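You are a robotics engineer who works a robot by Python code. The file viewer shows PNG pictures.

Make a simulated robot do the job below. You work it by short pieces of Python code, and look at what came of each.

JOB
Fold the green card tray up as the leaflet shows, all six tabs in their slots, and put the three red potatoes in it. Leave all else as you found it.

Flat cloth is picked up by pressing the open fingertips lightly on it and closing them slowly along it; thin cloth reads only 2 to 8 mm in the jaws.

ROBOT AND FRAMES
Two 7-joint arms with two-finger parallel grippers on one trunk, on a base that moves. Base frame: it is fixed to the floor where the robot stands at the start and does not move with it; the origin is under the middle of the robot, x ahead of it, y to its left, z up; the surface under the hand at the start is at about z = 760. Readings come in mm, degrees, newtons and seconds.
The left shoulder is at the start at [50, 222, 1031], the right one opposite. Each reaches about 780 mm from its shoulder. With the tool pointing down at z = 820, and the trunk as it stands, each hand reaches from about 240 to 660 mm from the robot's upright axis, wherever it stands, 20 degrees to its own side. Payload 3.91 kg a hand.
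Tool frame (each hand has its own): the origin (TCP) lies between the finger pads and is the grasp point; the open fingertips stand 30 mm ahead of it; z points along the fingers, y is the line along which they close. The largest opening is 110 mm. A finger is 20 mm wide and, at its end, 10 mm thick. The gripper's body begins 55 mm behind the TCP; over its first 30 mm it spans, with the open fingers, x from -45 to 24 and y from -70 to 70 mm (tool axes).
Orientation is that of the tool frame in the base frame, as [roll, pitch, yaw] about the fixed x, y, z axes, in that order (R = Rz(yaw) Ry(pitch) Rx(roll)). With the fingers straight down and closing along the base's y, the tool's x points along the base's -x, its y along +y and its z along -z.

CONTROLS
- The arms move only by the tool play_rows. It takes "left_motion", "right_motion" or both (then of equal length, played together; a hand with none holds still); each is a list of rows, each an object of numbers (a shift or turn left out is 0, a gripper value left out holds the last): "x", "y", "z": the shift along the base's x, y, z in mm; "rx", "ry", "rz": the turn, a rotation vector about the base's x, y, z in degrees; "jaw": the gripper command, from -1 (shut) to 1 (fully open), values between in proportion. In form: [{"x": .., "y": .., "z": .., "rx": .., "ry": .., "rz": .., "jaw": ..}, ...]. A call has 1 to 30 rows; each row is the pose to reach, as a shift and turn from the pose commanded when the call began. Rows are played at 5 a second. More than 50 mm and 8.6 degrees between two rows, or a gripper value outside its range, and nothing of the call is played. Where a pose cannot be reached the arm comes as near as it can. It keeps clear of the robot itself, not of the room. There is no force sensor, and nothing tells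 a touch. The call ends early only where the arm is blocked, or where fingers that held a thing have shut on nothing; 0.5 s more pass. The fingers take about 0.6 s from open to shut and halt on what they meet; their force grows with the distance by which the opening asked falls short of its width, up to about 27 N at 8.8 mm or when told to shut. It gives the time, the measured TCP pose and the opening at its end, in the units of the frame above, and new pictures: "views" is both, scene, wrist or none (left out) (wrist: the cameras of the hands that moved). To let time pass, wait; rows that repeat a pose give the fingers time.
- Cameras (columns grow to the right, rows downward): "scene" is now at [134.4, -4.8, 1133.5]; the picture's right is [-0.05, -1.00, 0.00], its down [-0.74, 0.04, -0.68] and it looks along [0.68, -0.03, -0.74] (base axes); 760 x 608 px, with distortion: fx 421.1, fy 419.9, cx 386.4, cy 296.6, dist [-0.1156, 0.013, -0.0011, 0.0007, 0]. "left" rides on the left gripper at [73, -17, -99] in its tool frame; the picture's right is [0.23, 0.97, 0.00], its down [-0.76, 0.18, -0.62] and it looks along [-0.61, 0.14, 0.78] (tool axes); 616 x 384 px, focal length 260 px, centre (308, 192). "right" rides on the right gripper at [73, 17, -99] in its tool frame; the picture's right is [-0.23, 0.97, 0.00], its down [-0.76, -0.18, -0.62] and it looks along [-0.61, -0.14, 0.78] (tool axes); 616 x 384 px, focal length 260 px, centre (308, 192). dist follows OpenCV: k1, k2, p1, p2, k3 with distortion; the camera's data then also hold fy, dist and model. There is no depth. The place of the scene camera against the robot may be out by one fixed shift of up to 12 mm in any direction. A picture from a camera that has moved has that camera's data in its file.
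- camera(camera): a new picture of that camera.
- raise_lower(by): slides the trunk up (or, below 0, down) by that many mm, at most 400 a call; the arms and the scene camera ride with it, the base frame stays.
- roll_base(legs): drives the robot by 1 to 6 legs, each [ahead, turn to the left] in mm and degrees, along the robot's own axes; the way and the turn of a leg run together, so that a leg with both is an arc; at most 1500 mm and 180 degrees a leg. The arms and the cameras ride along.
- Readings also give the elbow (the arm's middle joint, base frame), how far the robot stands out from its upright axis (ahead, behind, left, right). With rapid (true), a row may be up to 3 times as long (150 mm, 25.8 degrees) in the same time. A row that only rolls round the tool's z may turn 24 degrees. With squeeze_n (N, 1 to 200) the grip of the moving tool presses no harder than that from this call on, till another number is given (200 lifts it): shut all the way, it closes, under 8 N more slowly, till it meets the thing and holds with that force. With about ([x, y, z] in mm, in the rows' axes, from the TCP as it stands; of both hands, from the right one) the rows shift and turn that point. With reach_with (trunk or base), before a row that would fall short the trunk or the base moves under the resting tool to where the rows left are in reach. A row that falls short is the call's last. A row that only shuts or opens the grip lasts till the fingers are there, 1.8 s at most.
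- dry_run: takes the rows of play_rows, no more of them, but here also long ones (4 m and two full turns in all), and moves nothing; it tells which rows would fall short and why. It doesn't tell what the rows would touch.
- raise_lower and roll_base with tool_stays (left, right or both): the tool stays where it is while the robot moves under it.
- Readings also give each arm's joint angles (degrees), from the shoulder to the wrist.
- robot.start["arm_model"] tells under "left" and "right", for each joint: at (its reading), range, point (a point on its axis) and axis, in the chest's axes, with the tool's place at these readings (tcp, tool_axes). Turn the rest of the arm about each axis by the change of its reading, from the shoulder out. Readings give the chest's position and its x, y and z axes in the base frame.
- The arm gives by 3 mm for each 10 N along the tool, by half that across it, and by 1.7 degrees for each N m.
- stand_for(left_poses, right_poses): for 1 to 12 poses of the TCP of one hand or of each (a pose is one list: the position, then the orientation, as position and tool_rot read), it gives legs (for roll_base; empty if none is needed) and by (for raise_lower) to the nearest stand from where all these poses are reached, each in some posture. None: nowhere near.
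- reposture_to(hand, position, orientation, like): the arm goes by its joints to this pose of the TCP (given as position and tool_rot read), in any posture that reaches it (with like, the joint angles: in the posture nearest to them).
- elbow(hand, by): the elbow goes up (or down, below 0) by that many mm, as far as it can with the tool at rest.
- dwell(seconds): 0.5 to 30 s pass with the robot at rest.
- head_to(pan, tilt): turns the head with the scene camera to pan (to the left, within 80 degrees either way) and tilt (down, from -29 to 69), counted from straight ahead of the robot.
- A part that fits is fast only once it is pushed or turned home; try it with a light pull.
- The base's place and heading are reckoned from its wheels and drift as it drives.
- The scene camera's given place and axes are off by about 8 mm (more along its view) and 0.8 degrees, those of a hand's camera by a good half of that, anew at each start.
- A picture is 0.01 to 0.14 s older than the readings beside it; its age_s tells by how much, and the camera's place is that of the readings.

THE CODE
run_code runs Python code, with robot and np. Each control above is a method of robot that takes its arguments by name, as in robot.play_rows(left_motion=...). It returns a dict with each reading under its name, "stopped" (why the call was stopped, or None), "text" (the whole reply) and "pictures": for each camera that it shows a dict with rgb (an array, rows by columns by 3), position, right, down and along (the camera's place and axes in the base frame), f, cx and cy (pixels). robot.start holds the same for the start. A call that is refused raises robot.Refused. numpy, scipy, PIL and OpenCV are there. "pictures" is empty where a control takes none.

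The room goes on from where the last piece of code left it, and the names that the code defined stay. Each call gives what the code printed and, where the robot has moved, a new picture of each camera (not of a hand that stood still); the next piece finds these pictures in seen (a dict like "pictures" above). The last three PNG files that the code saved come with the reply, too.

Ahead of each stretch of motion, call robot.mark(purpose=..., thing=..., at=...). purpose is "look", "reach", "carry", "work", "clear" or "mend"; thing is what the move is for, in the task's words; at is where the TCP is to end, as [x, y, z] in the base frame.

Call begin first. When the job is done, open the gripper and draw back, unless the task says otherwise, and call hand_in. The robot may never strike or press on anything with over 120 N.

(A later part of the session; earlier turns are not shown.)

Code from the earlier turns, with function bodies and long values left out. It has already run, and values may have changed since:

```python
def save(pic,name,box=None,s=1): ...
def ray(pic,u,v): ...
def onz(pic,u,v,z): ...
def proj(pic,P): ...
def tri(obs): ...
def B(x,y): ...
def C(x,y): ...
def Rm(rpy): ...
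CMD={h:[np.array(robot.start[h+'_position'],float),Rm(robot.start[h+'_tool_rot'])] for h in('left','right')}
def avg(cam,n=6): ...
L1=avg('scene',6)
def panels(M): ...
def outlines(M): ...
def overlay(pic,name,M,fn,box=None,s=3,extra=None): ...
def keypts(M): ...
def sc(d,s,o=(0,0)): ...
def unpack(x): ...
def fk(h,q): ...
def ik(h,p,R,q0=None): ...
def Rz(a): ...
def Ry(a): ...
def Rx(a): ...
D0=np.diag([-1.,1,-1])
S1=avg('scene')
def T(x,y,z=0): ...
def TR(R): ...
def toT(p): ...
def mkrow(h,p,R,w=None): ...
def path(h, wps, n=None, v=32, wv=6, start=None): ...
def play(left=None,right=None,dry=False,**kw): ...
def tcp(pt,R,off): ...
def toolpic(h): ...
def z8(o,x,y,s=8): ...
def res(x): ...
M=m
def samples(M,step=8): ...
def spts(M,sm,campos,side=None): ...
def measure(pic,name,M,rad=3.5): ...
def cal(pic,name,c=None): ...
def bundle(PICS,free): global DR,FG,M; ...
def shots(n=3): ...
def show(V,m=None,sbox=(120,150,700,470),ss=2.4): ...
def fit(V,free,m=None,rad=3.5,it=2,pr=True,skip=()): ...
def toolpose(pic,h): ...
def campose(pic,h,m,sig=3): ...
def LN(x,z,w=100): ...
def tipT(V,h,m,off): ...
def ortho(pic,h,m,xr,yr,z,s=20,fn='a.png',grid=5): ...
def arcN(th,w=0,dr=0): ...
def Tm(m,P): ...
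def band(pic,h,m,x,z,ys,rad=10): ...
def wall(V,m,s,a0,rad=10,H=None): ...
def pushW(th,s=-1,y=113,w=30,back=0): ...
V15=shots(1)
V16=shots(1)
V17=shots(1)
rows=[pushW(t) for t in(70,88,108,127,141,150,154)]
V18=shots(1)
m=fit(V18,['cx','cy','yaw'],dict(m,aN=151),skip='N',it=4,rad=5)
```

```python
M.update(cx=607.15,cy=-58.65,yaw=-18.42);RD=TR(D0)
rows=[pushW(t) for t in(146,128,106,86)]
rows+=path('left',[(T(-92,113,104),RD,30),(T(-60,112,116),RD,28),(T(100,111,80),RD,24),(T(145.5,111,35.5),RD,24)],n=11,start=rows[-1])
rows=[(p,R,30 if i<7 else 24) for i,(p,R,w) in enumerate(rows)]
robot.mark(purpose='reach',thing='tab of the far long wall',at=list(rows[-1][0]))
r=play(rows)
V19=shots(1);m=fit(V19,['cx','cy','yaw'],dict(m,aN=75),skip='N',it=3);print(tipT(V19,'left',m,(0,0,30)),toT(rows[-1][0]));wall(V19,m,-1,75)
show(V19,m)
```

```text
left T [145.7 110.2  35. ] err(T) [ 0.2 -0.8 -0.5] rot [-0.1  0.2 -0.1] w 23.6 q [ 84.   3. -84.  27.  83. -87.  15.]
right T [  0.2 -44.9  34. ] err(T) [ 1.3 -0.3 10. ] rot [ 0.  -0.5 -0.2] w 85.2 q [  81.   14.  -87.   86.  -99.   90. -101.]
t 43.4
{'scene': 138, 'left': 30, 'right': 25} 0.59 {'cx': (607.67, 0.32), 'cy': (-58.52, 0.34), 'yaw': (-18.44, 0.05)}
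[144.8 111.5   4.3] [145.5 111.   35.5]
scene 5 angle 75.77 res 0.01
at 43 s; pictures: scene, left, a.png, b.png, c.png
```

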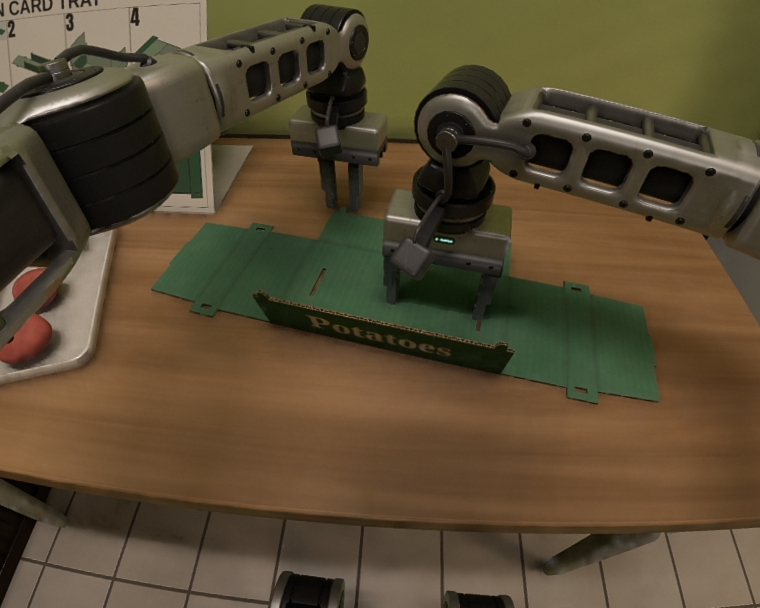

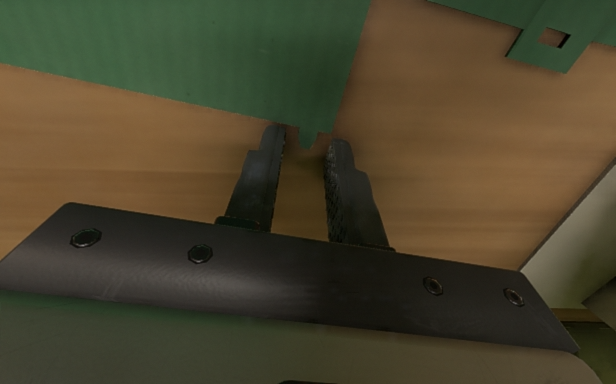

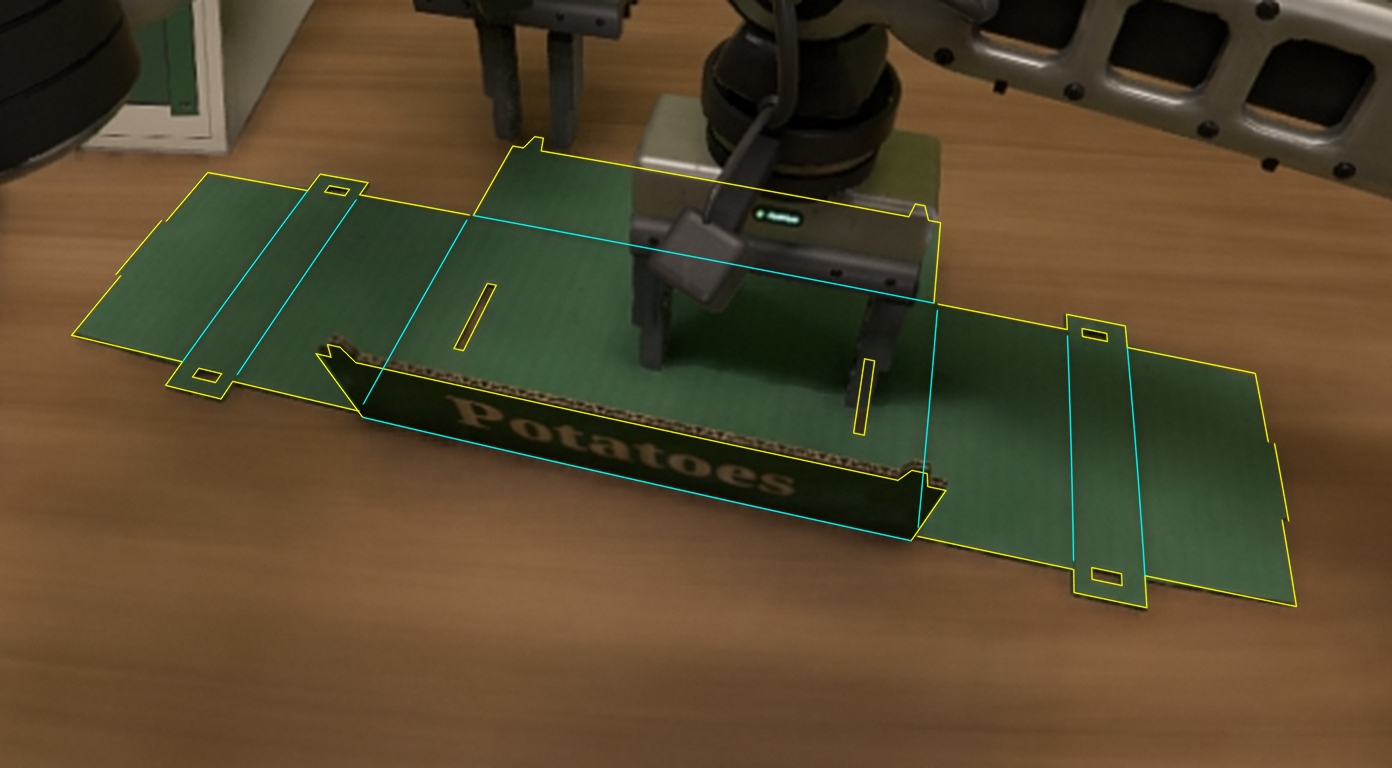

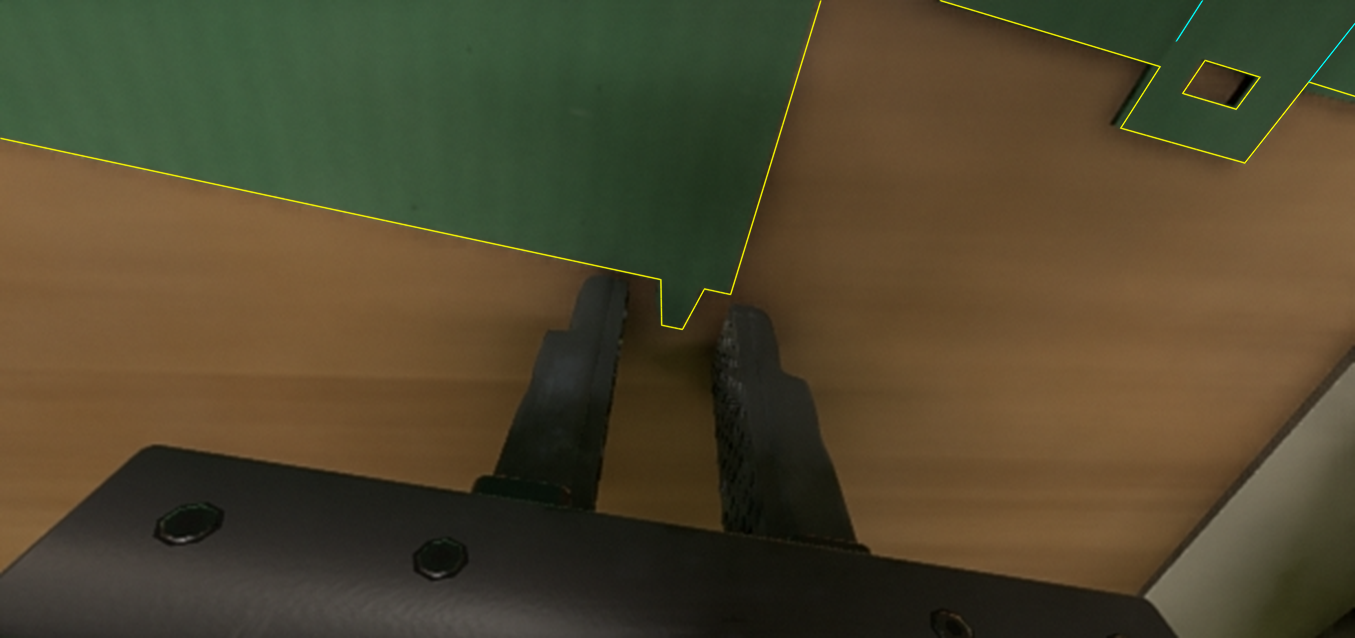

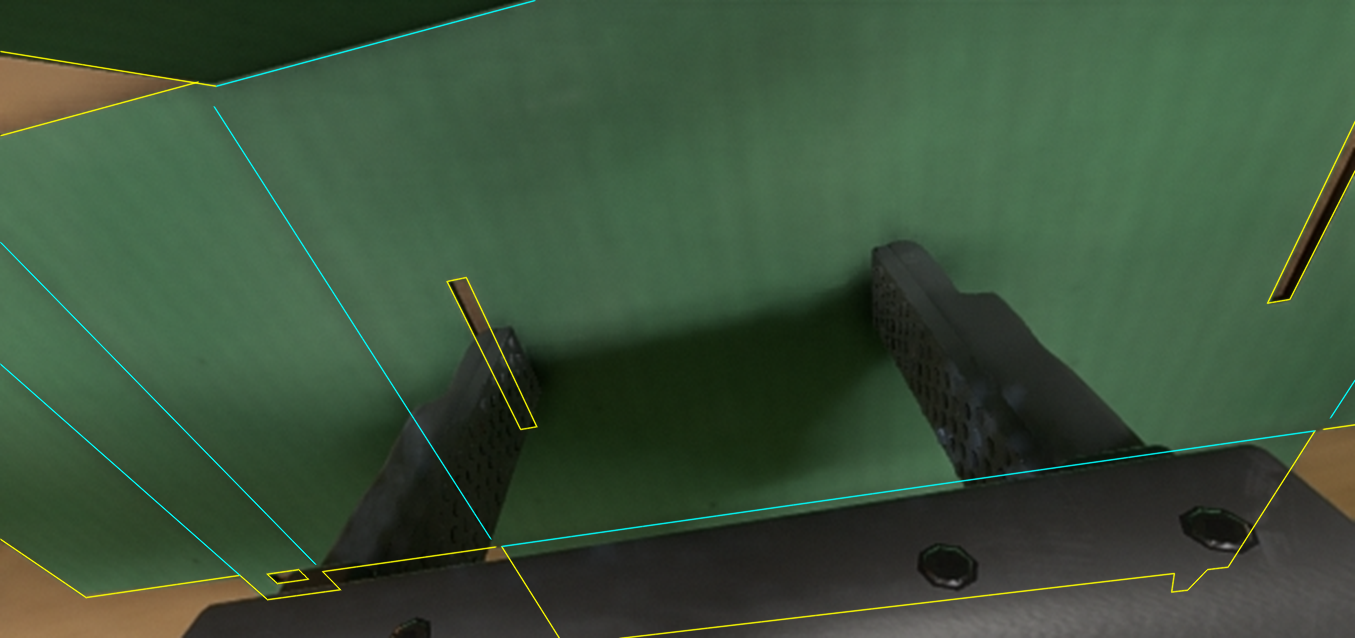

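```python
M['aN']=m['aN']=75.8
rows=[(T(145.5,110.5,32),RD,24),(T(145.2,110.4,30.4),RD,24),(T(145.2,110.4,30.4),RD,0)]
def arcF(th,w=0,dr=0):
    a=np.radians(th);rr=66.8+dr
    return (T(145.2-66.8+rr*np.cos(a),110.4,30.9+rr*np.sin(a)),RD,w)
robot.mark(purpose='reach',thing='tab of the far long wall',at=list(rows[-1][0]))
r=play(rows,squeeze_n=15)
if r['left_width']>6:
    rows=[arcF(t,dr=-.3*min(1,t/20)) for t in(3,8,15,24,35,47,59,70,77)]
    robot.mark(purpose='work',thing='far long wall of the green card tray',at=list(rows[-1][0]))
    r=play(rows)
V20=shots(1);m=fit(V20,['cx','cy','yaw'],dict(m,aF=73),skip='NF',it=3);print(tipT(V20,'left',m,(0,0,30)),toT(rows[-1][0]));wall(V20,m,1,73)
show(V20,m)
```

```text
left T [144.8 109.2  31.2] err(T) [-0.4 -1.2  0.8] rot [-0.  -0.3 -0.2] w 8.4 q [ 84.   4. -84.  28.  82. -87.  16.]
right T [  0.2 -44.8  34. ] err(T) [ 1.3 -0.2 10. ] rot [ 0.  -0.5 -0.2] w 85.2 q [  81.   14.  -87.   86.  -99.   90. -101.]
t 44.9
left T [ 93.9 111.   95.6] err(T) [ 0.5  0.6 -0.1] rot [ 0.1 -0.5  0.1] w 7.8 q [ 88.  20. -83.  62.  85. -94.  33.]
right T [ -0.8 -43.7  33.6] err(T) [0.3 0.8 9.6] rot [ 0.  -0.3  0.5] w 85.2 q [  81.   14.  -87.   86.  -99.   90. -102.]
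t 47.1
{'scene': 103, 'left': 26, 'right': 5} 0.64 {'cx': (605.16, 0.4), 'cy': (-58.38, 0.44), 'yaw': (-17.96, 0.06)}
[ 96.  110.8  64.9] [ 93.4 110.4  95.7]
at 47 s; pictures: scene, left, a.png, b.png, c.png
```

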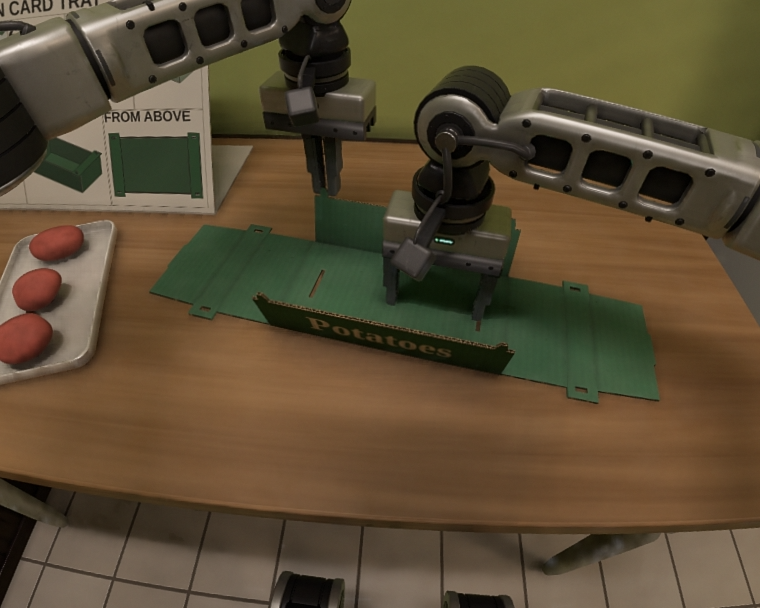

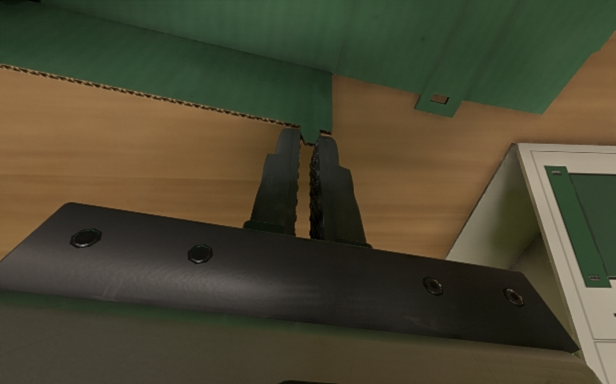

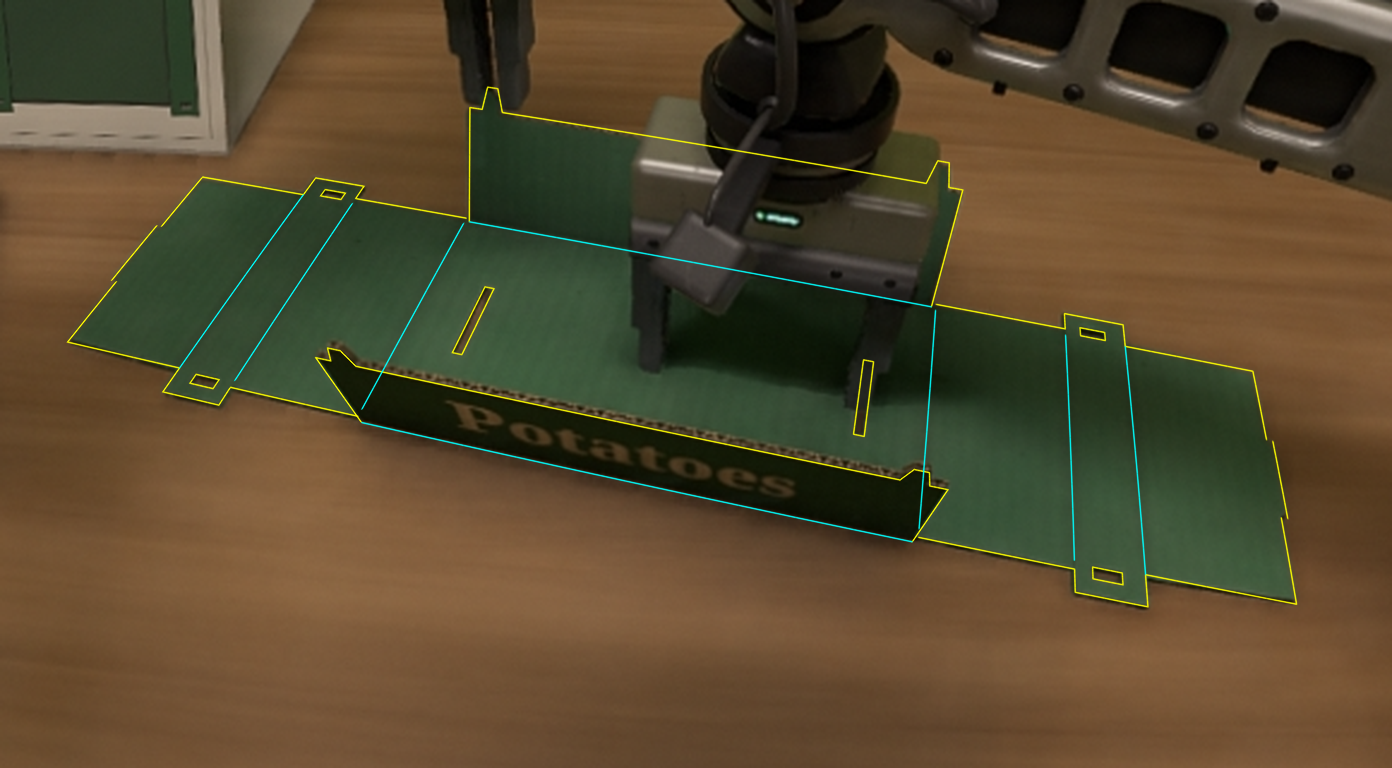

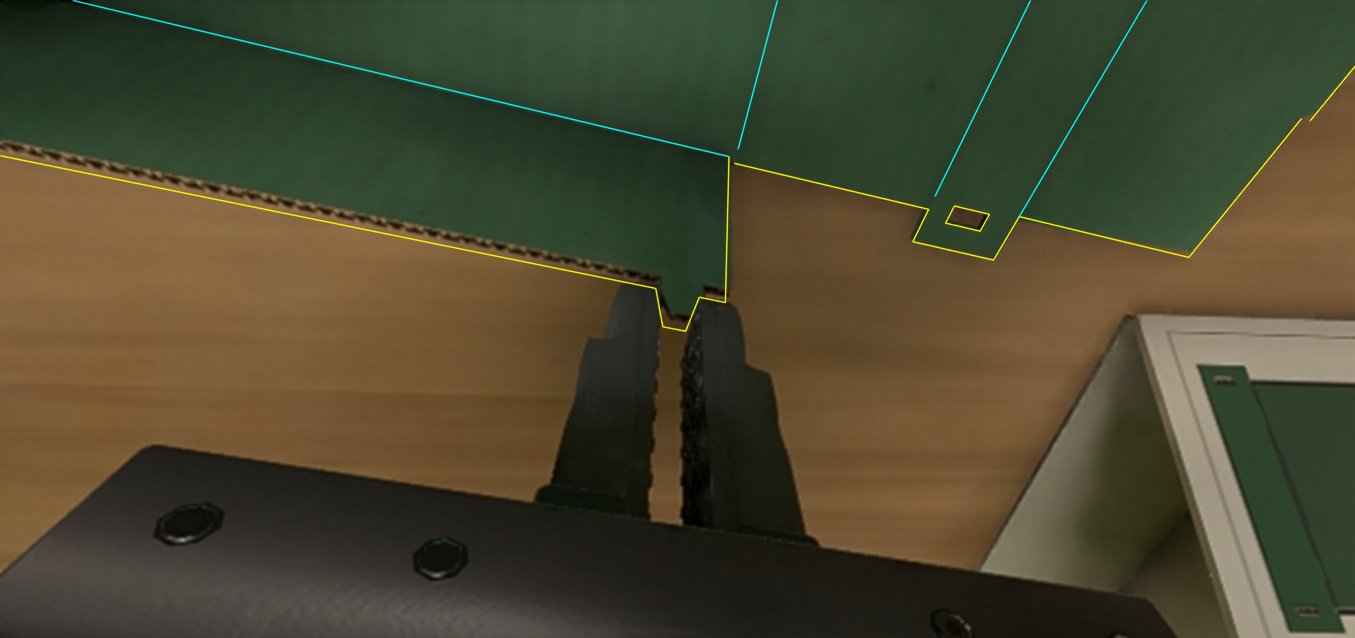

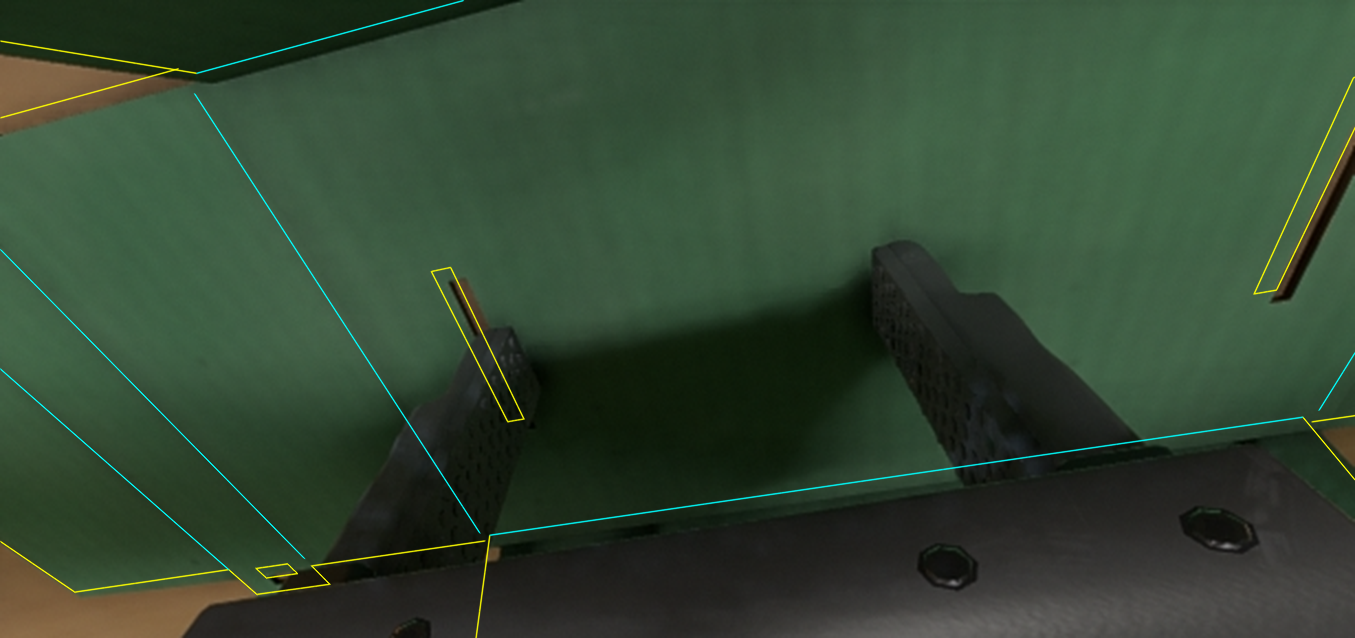

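```python
m=fit({k:V20[k] for k in('scene','left')},['cx','cy','yaw'],m,skip='NF',it=2)
M.update(cx=m['cx'],cy=m['cy'],yaw=m['yaw']);RD0=RD;RD=TR(D0)
p=CMD['left'][0]
rows=[(p+[0,0,1.5],RD0,20),(p+[0,0,3],RD0,30)]
rows+=path('left',[(T(124,112,90),RD,30),(T(136,113,74),RD,30),pushW(38,1,back=3)],n=5,start=rows[-1])
robot.mark(purpose='reach',thing='far long wall of the green card tray',at=list(rows[-1][0]))
r=play(rows,squeeze_n=200)
V21=shots(1);m=fit(V21,['cx','cy','yaw','aF'],dict(m,aF=38),skip='N',it=3,rad=5)
if abs(m['aF']-38)<3:
    rows=[pushW(t,1) for t in(44,57,73,90,108,126,140,149,153)]
    robot.mark(purpose='work',thing='far long wall of the green card tray',at=list(rows[-1][0]))
    r=play(rows)
V22=shots(1);m=fit({'scene':V22['scene']},['cx','cy','yaw'],dict(m,aF=150),skip='NF',it=3,rad=6);m=fit(V22,['cx','cy','yaw'],m,skip='NF');print(tipT(V22,'left',m,(0,0,30)),toT(rows[-1][0]));wall(V22,m,1,150)
show(V22,m)
```

```text
{'scene': 120, 'left': 29} 0.65 {'cx': (605.49, 0.42), 'cy': (-58.13, 0.46), 'yaw': (-17.9, 0.06)}
left T [134.6 113.2  58.2] err(T) [0.3 0.2 0.5] rot [ 0.1 -0.1 -0.1] w 29.6 q [ 86.  10. -84.  40.  83. -90.  22.]
right T [  0.6 -43.7  33.6] err(T) [0.3 0.8 9.6] rot [ 0.1 -0.3  0.5] w 85.2 q [  81.   14.  -87.   86.  -99.   90. -102.]
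t 48.8
{'scene': 135, 'left': 47, 'right': 20} 0.76 {'cx': (606.35, 0.32), 'cy': (-57.32, 0.35), 'yaw': (-17.84, 0.05), 'aF': (34.66, 0.43)}
{'scene': 113} 0.63 {'cx': (606.19, 0.59), 'cy': (-57.3, 0.72), 'yaw': (-17.88, 0.08)}
{'scene': 117, 'left': 5, 'right': 5} 0.64 {'cx': (606.92, 0.37), 'cy': (-57.37, 0.39), 'yaw': (-17.82, 0.06)}
[132.5 113.3  26.7] [134.3 113.   57.7]
at 49 s; pictures: scene, left, a.png, b.png, c.png
```

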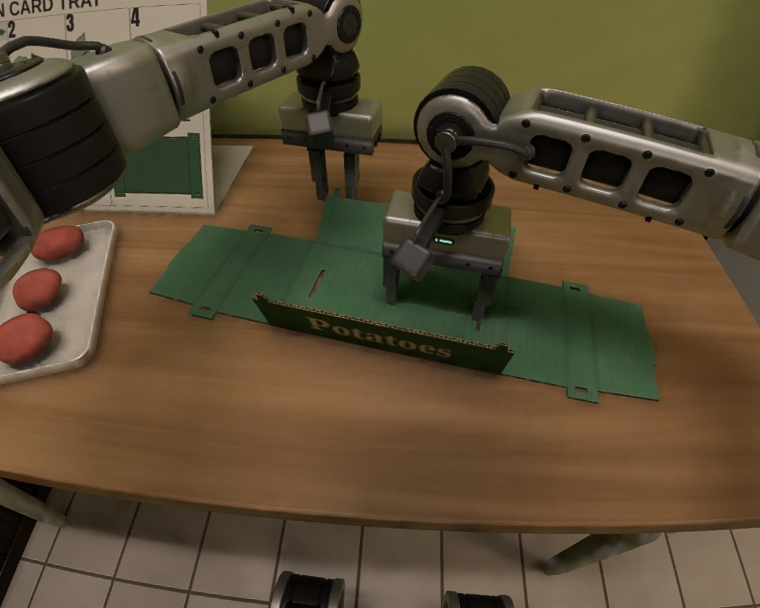

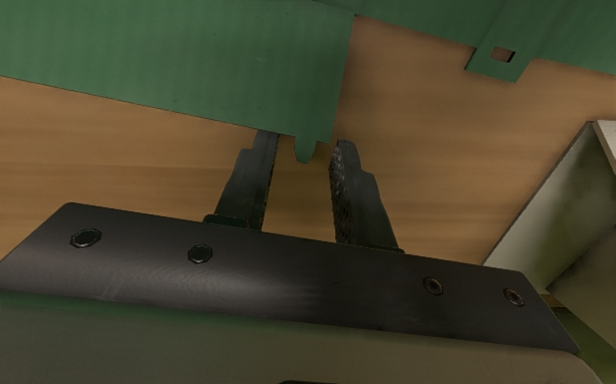

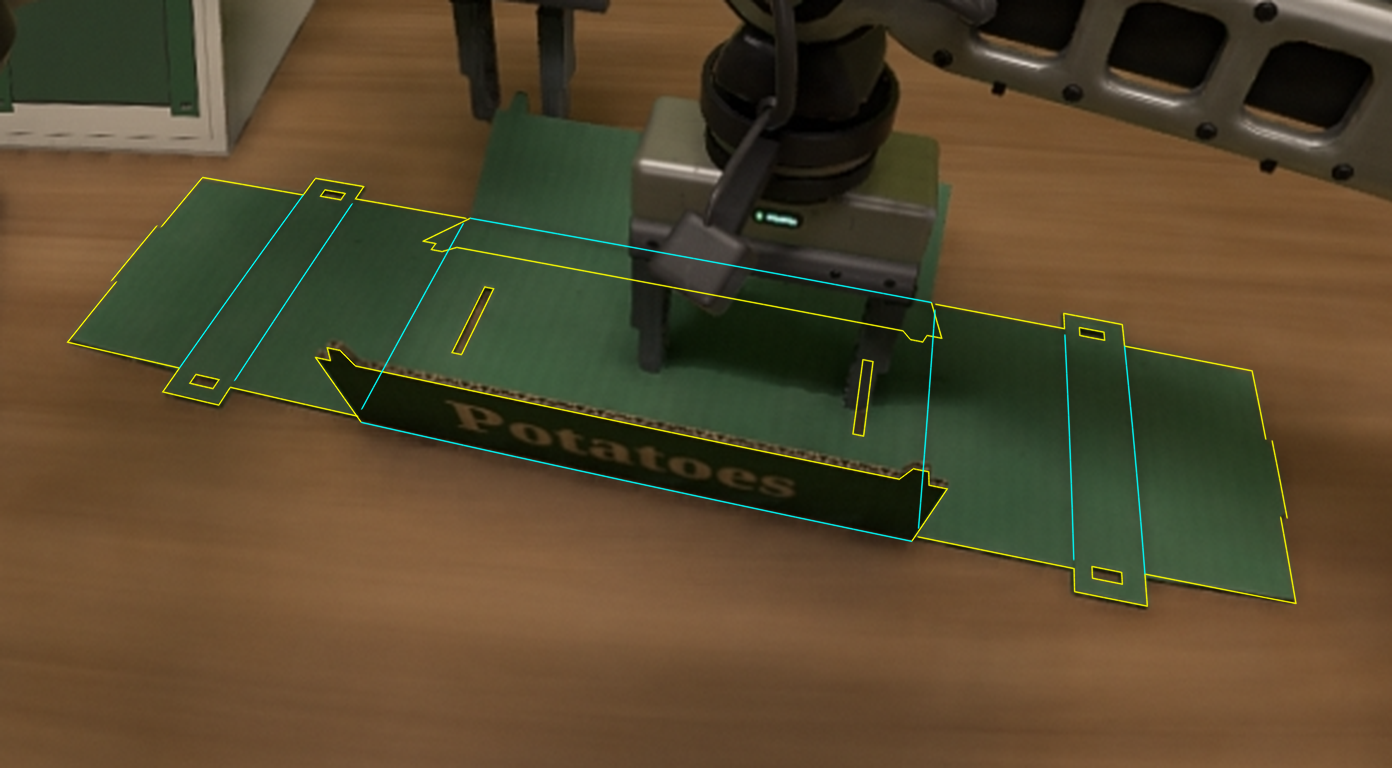

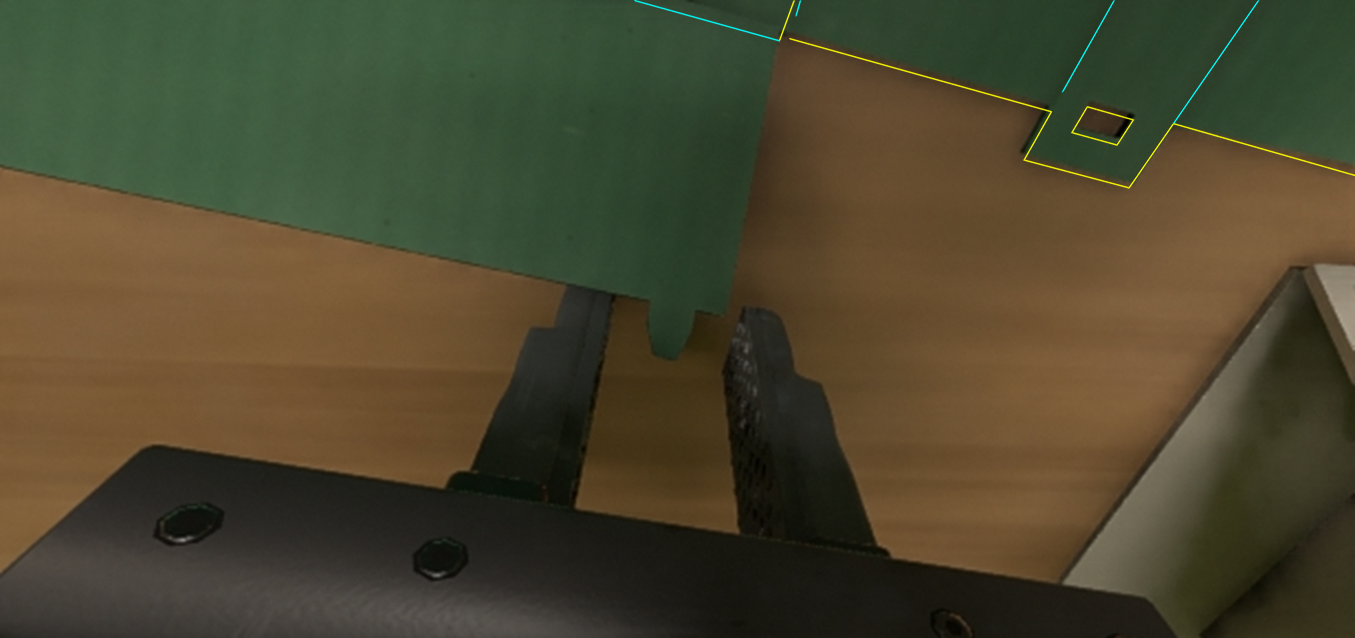

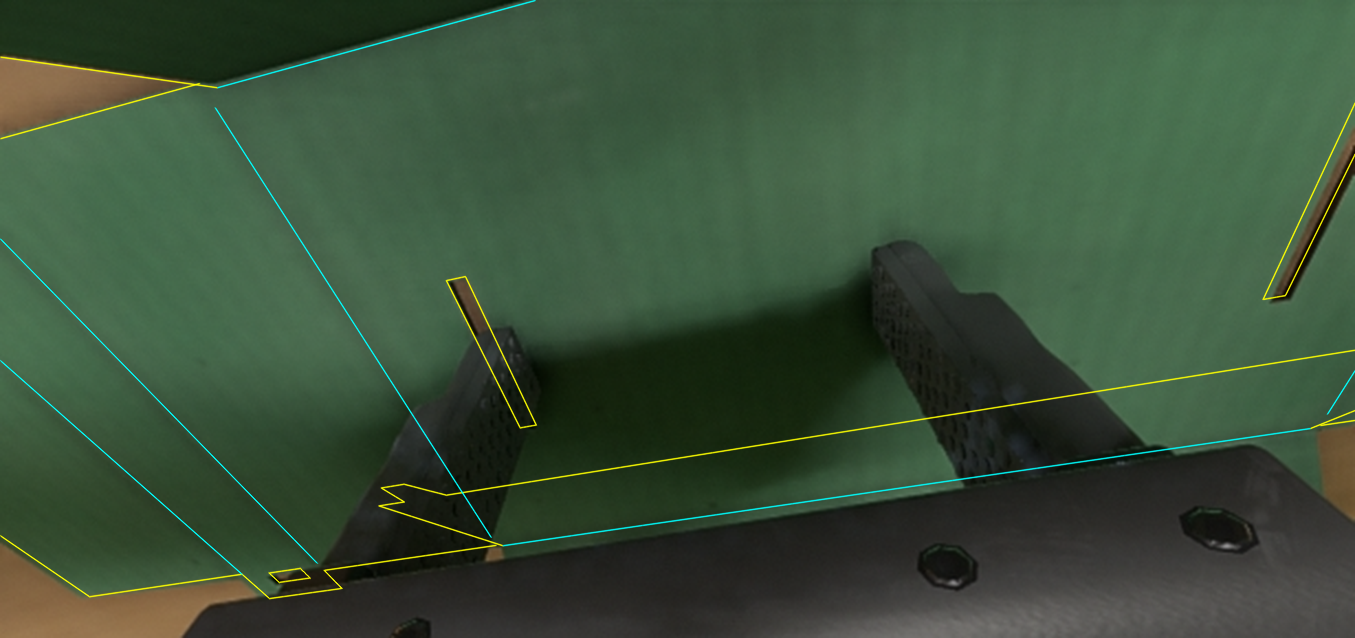

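```python
M.update(cx=606.35,cy=-57.32,yaw=-17.84);RD=TR(D0)
rows=[pushW(t,1) for t in(43,56,72,90,108,126,140,149,153)]
robot.mark(purpose='work',thing='far long wall of the green card tray',at=list(rows[-1][0]))
r=play(rows)
def locate(V,m,skip,cams=('scene','left','right')):
    m=fit({'scene':V['scene']},['cx','cy','yaw'],m,skip=skip,it=3,rad=6,pr=False)
    W={k:V[k] for k in cams};m=fit(W,['cx','cy','yaw'],m,skip=skip,rad=7,pr=False);return fit(W,['cx','cy','yaw'],m,skip=skip,it=1)
V22=shots(1);m=locate(V22,dict(m,aF=150),'NF');print(tipT(V22,'left',m,(0,0,30)),toT(rows[-1][0]));wall(V22,m,1,150)
show(V22,m)
```

```text
left T [ 35.  112.3  58.5] err(T) [ 0.7 -0.7  2.2] rot [-0.4 -0.5  0. ] w 29.6 q [ 84.  31. -84.  84.  84. -91.  44.]
right T [ -0.2 -44.8  33.6] err(T) [0.1 0.7 9.6] rot [ 0.  -0.3  0.6] w 85.2 q [  81.   14.  -87.   86.  -99.   90. -102.]
t 50.9
{'scene': 114, 'left': 37, 'right': 27} 0.74 {'cx': (606.82, 0.32), 'cy': (-57.11, 0.34), 'yaw': (-17.79, 0.05)}
[ 36.2 113.4  27.9] [ 34.3 113.   56.3]
scene 1 angle 151.59 res 0.0
left 5 angle 150.74 res 0.07
right 5 angle 150.9 res 0.53
x,z [14.53, 30.53]
at 51 s; pictures: scene, left, a.png, b.png, c.png
```

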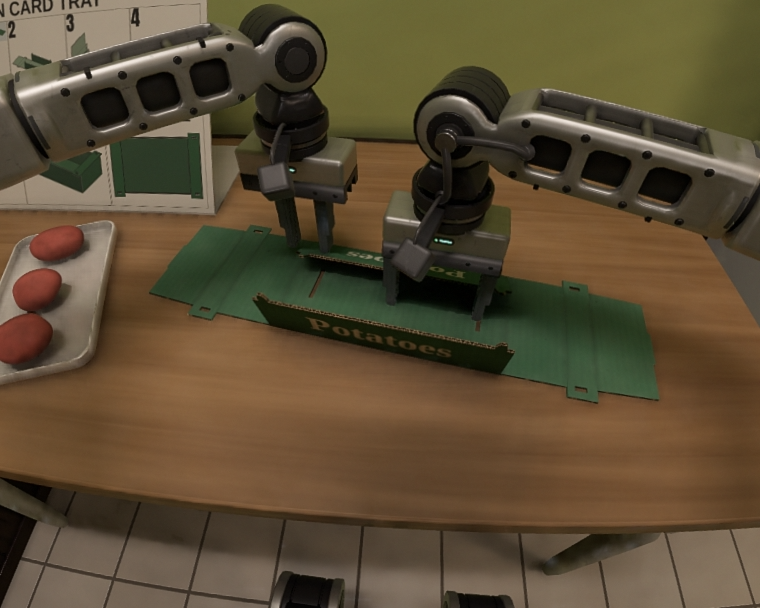

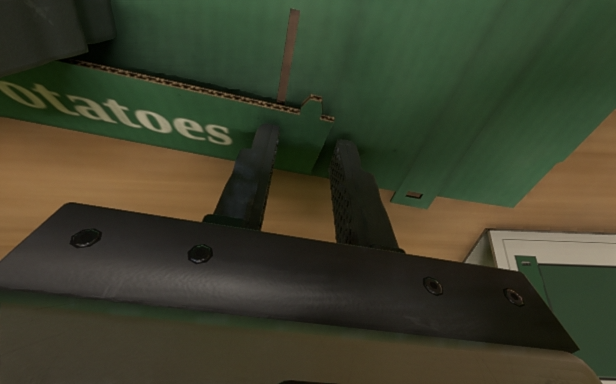

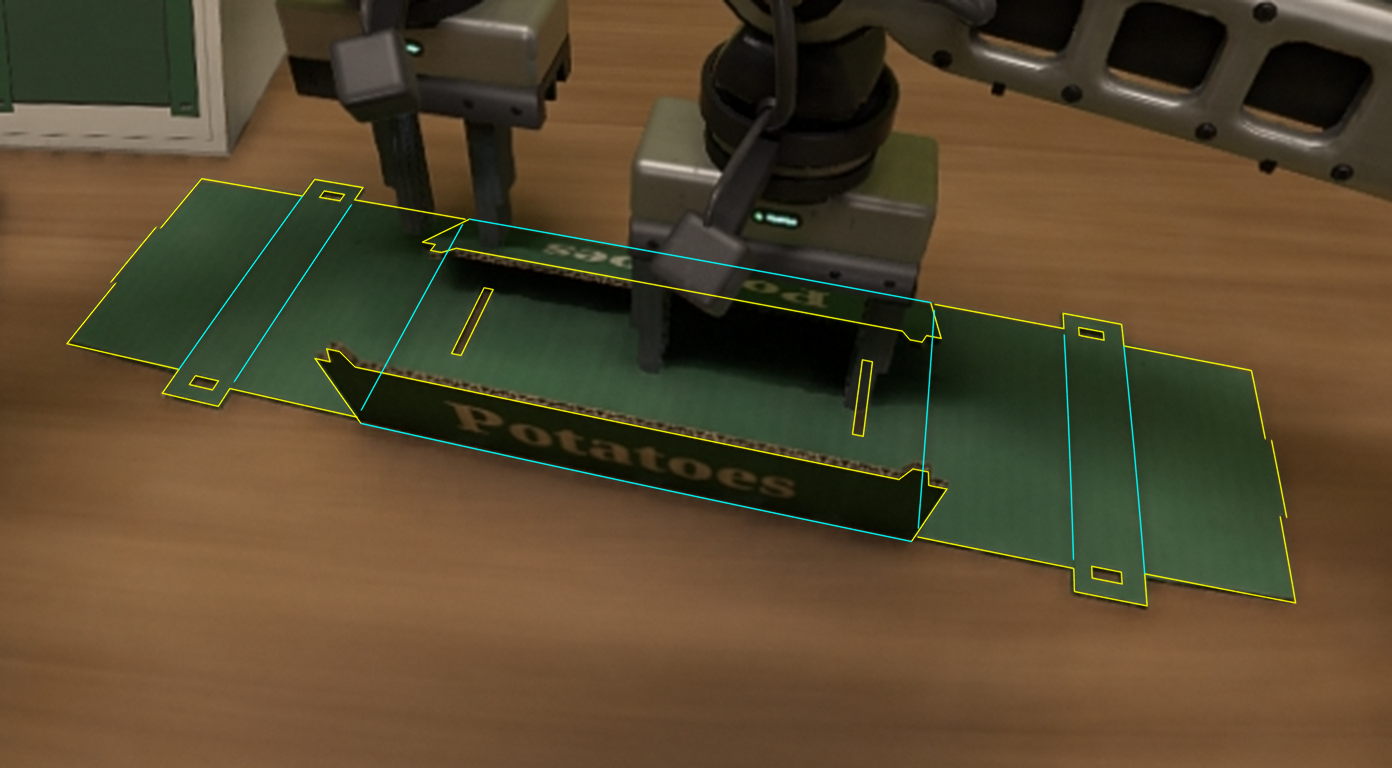

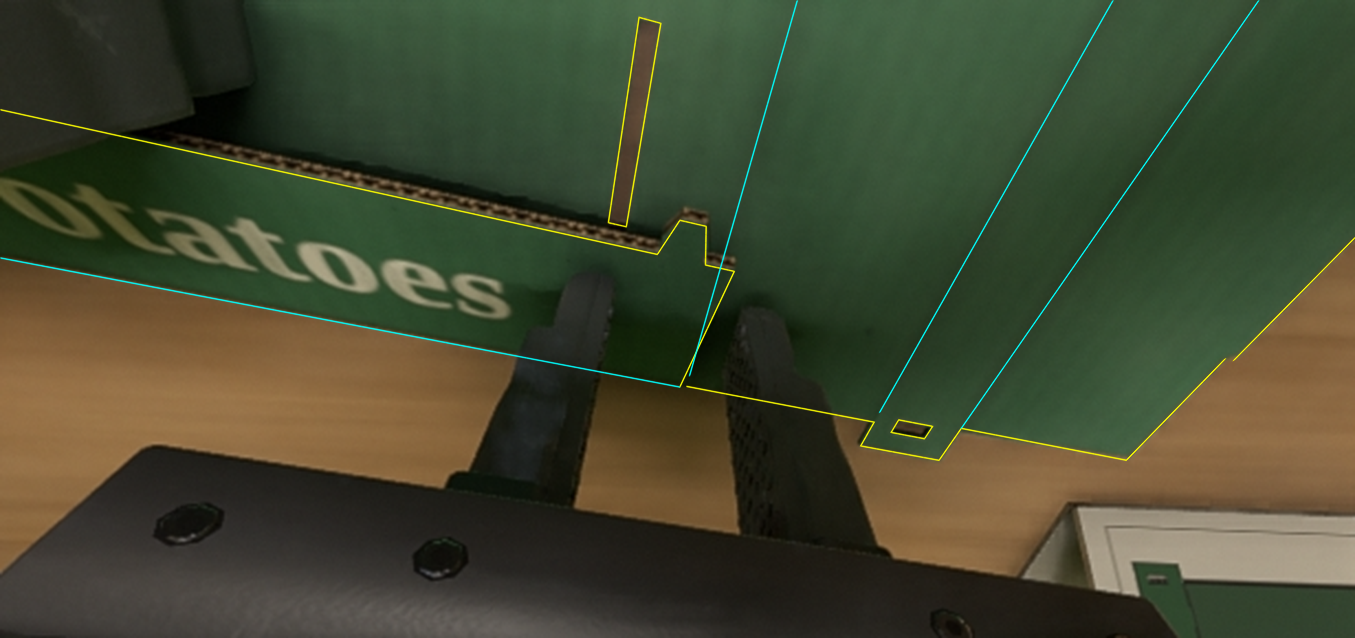

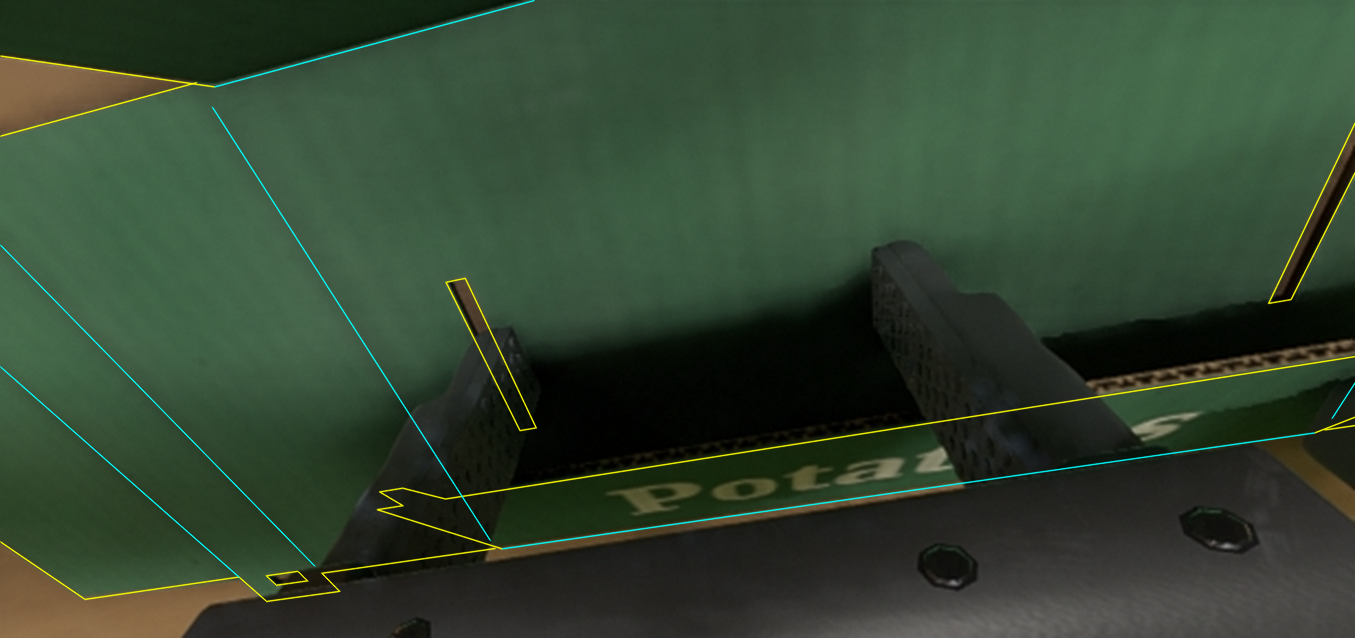

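```python
M.update(cx=m['cx'],cy=m['cy'],yaw=m['yaw']);RD=TR(D0)
Lc=cal(L1,'scene');print('leaflet top right',toT(tri([(Lc,488,161),(cal(S1,'scene'),206,-8)])[0]))
rows=[pushW(t,1) for t in(145,127,105,84,68)]
rows+=path('left',[(T(112,135,72),RD,36),(T(96,196,52),RD,44),(T(82,204.8,35.5),RD,44)],n=7,start=rows[-1])
rows=[(p,R,30 if i<7 else 44) for i,(p,R,w) in enumerate(rows)]
def earpose(s,th,w,x,y=204.8,z=30.6):
    Q=Rx(s*th);h=np.array([0,s*125,1.4]);return (T(*(h+Q@(np.array([x,s*y,z])-h))),TR(Q@D0),w)
play(rows+[earpose(1,t,44,81) for t in(0,8,16,24)],dry=True)
robot.mark(purpose='reach',thing='ear of the left end flap',at=list(rows[-1][0]))
r=play(rows)
V23=shots(1);m=locate(V23,dict(m,aF=70),'NF');m=fit(V23,['aF'],m,skip='N',rad=5,it=3);print(tipT(V23,'left',m,(0,0,30)),toT(rows[-1][0]))
show(V23,m)
```

```text
leaflet top right [208.3 292.7 260.2]
every row is in reach
left T [ 82.  204.2  34.4] err(T) [ 0.  -0.6 -1.1] rot [-0.1 -0.1 -0.2] w 43.8 q [ 82.  32. -85.  64.  84. -88.  24.]
right T [ -0.6 -45.1  33.6] err(T) [0.2 0.8 9.6] rot [ 0.1 -0.3  0.5] w 85.2 q [  81.   14.  -87.   86.  -99.   90. -102.]
t 53.7
{'scene': 118, 'left': 30, 'right': 27} 0.78 {'cx': (606.22, 0.32), 'cy': (-57.21, 0.34), 'yaw': (-17.79, 0.05)}
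{'scene': 141, 'left': 41, 'right': 29} 0.88 {'aF': (74.81, 0.17)}
[ 81.  206.1   4. ] [ 82.  204.8  35.5]
at 54 s; pictures: scene, left, a.png, b.png, c.png
```

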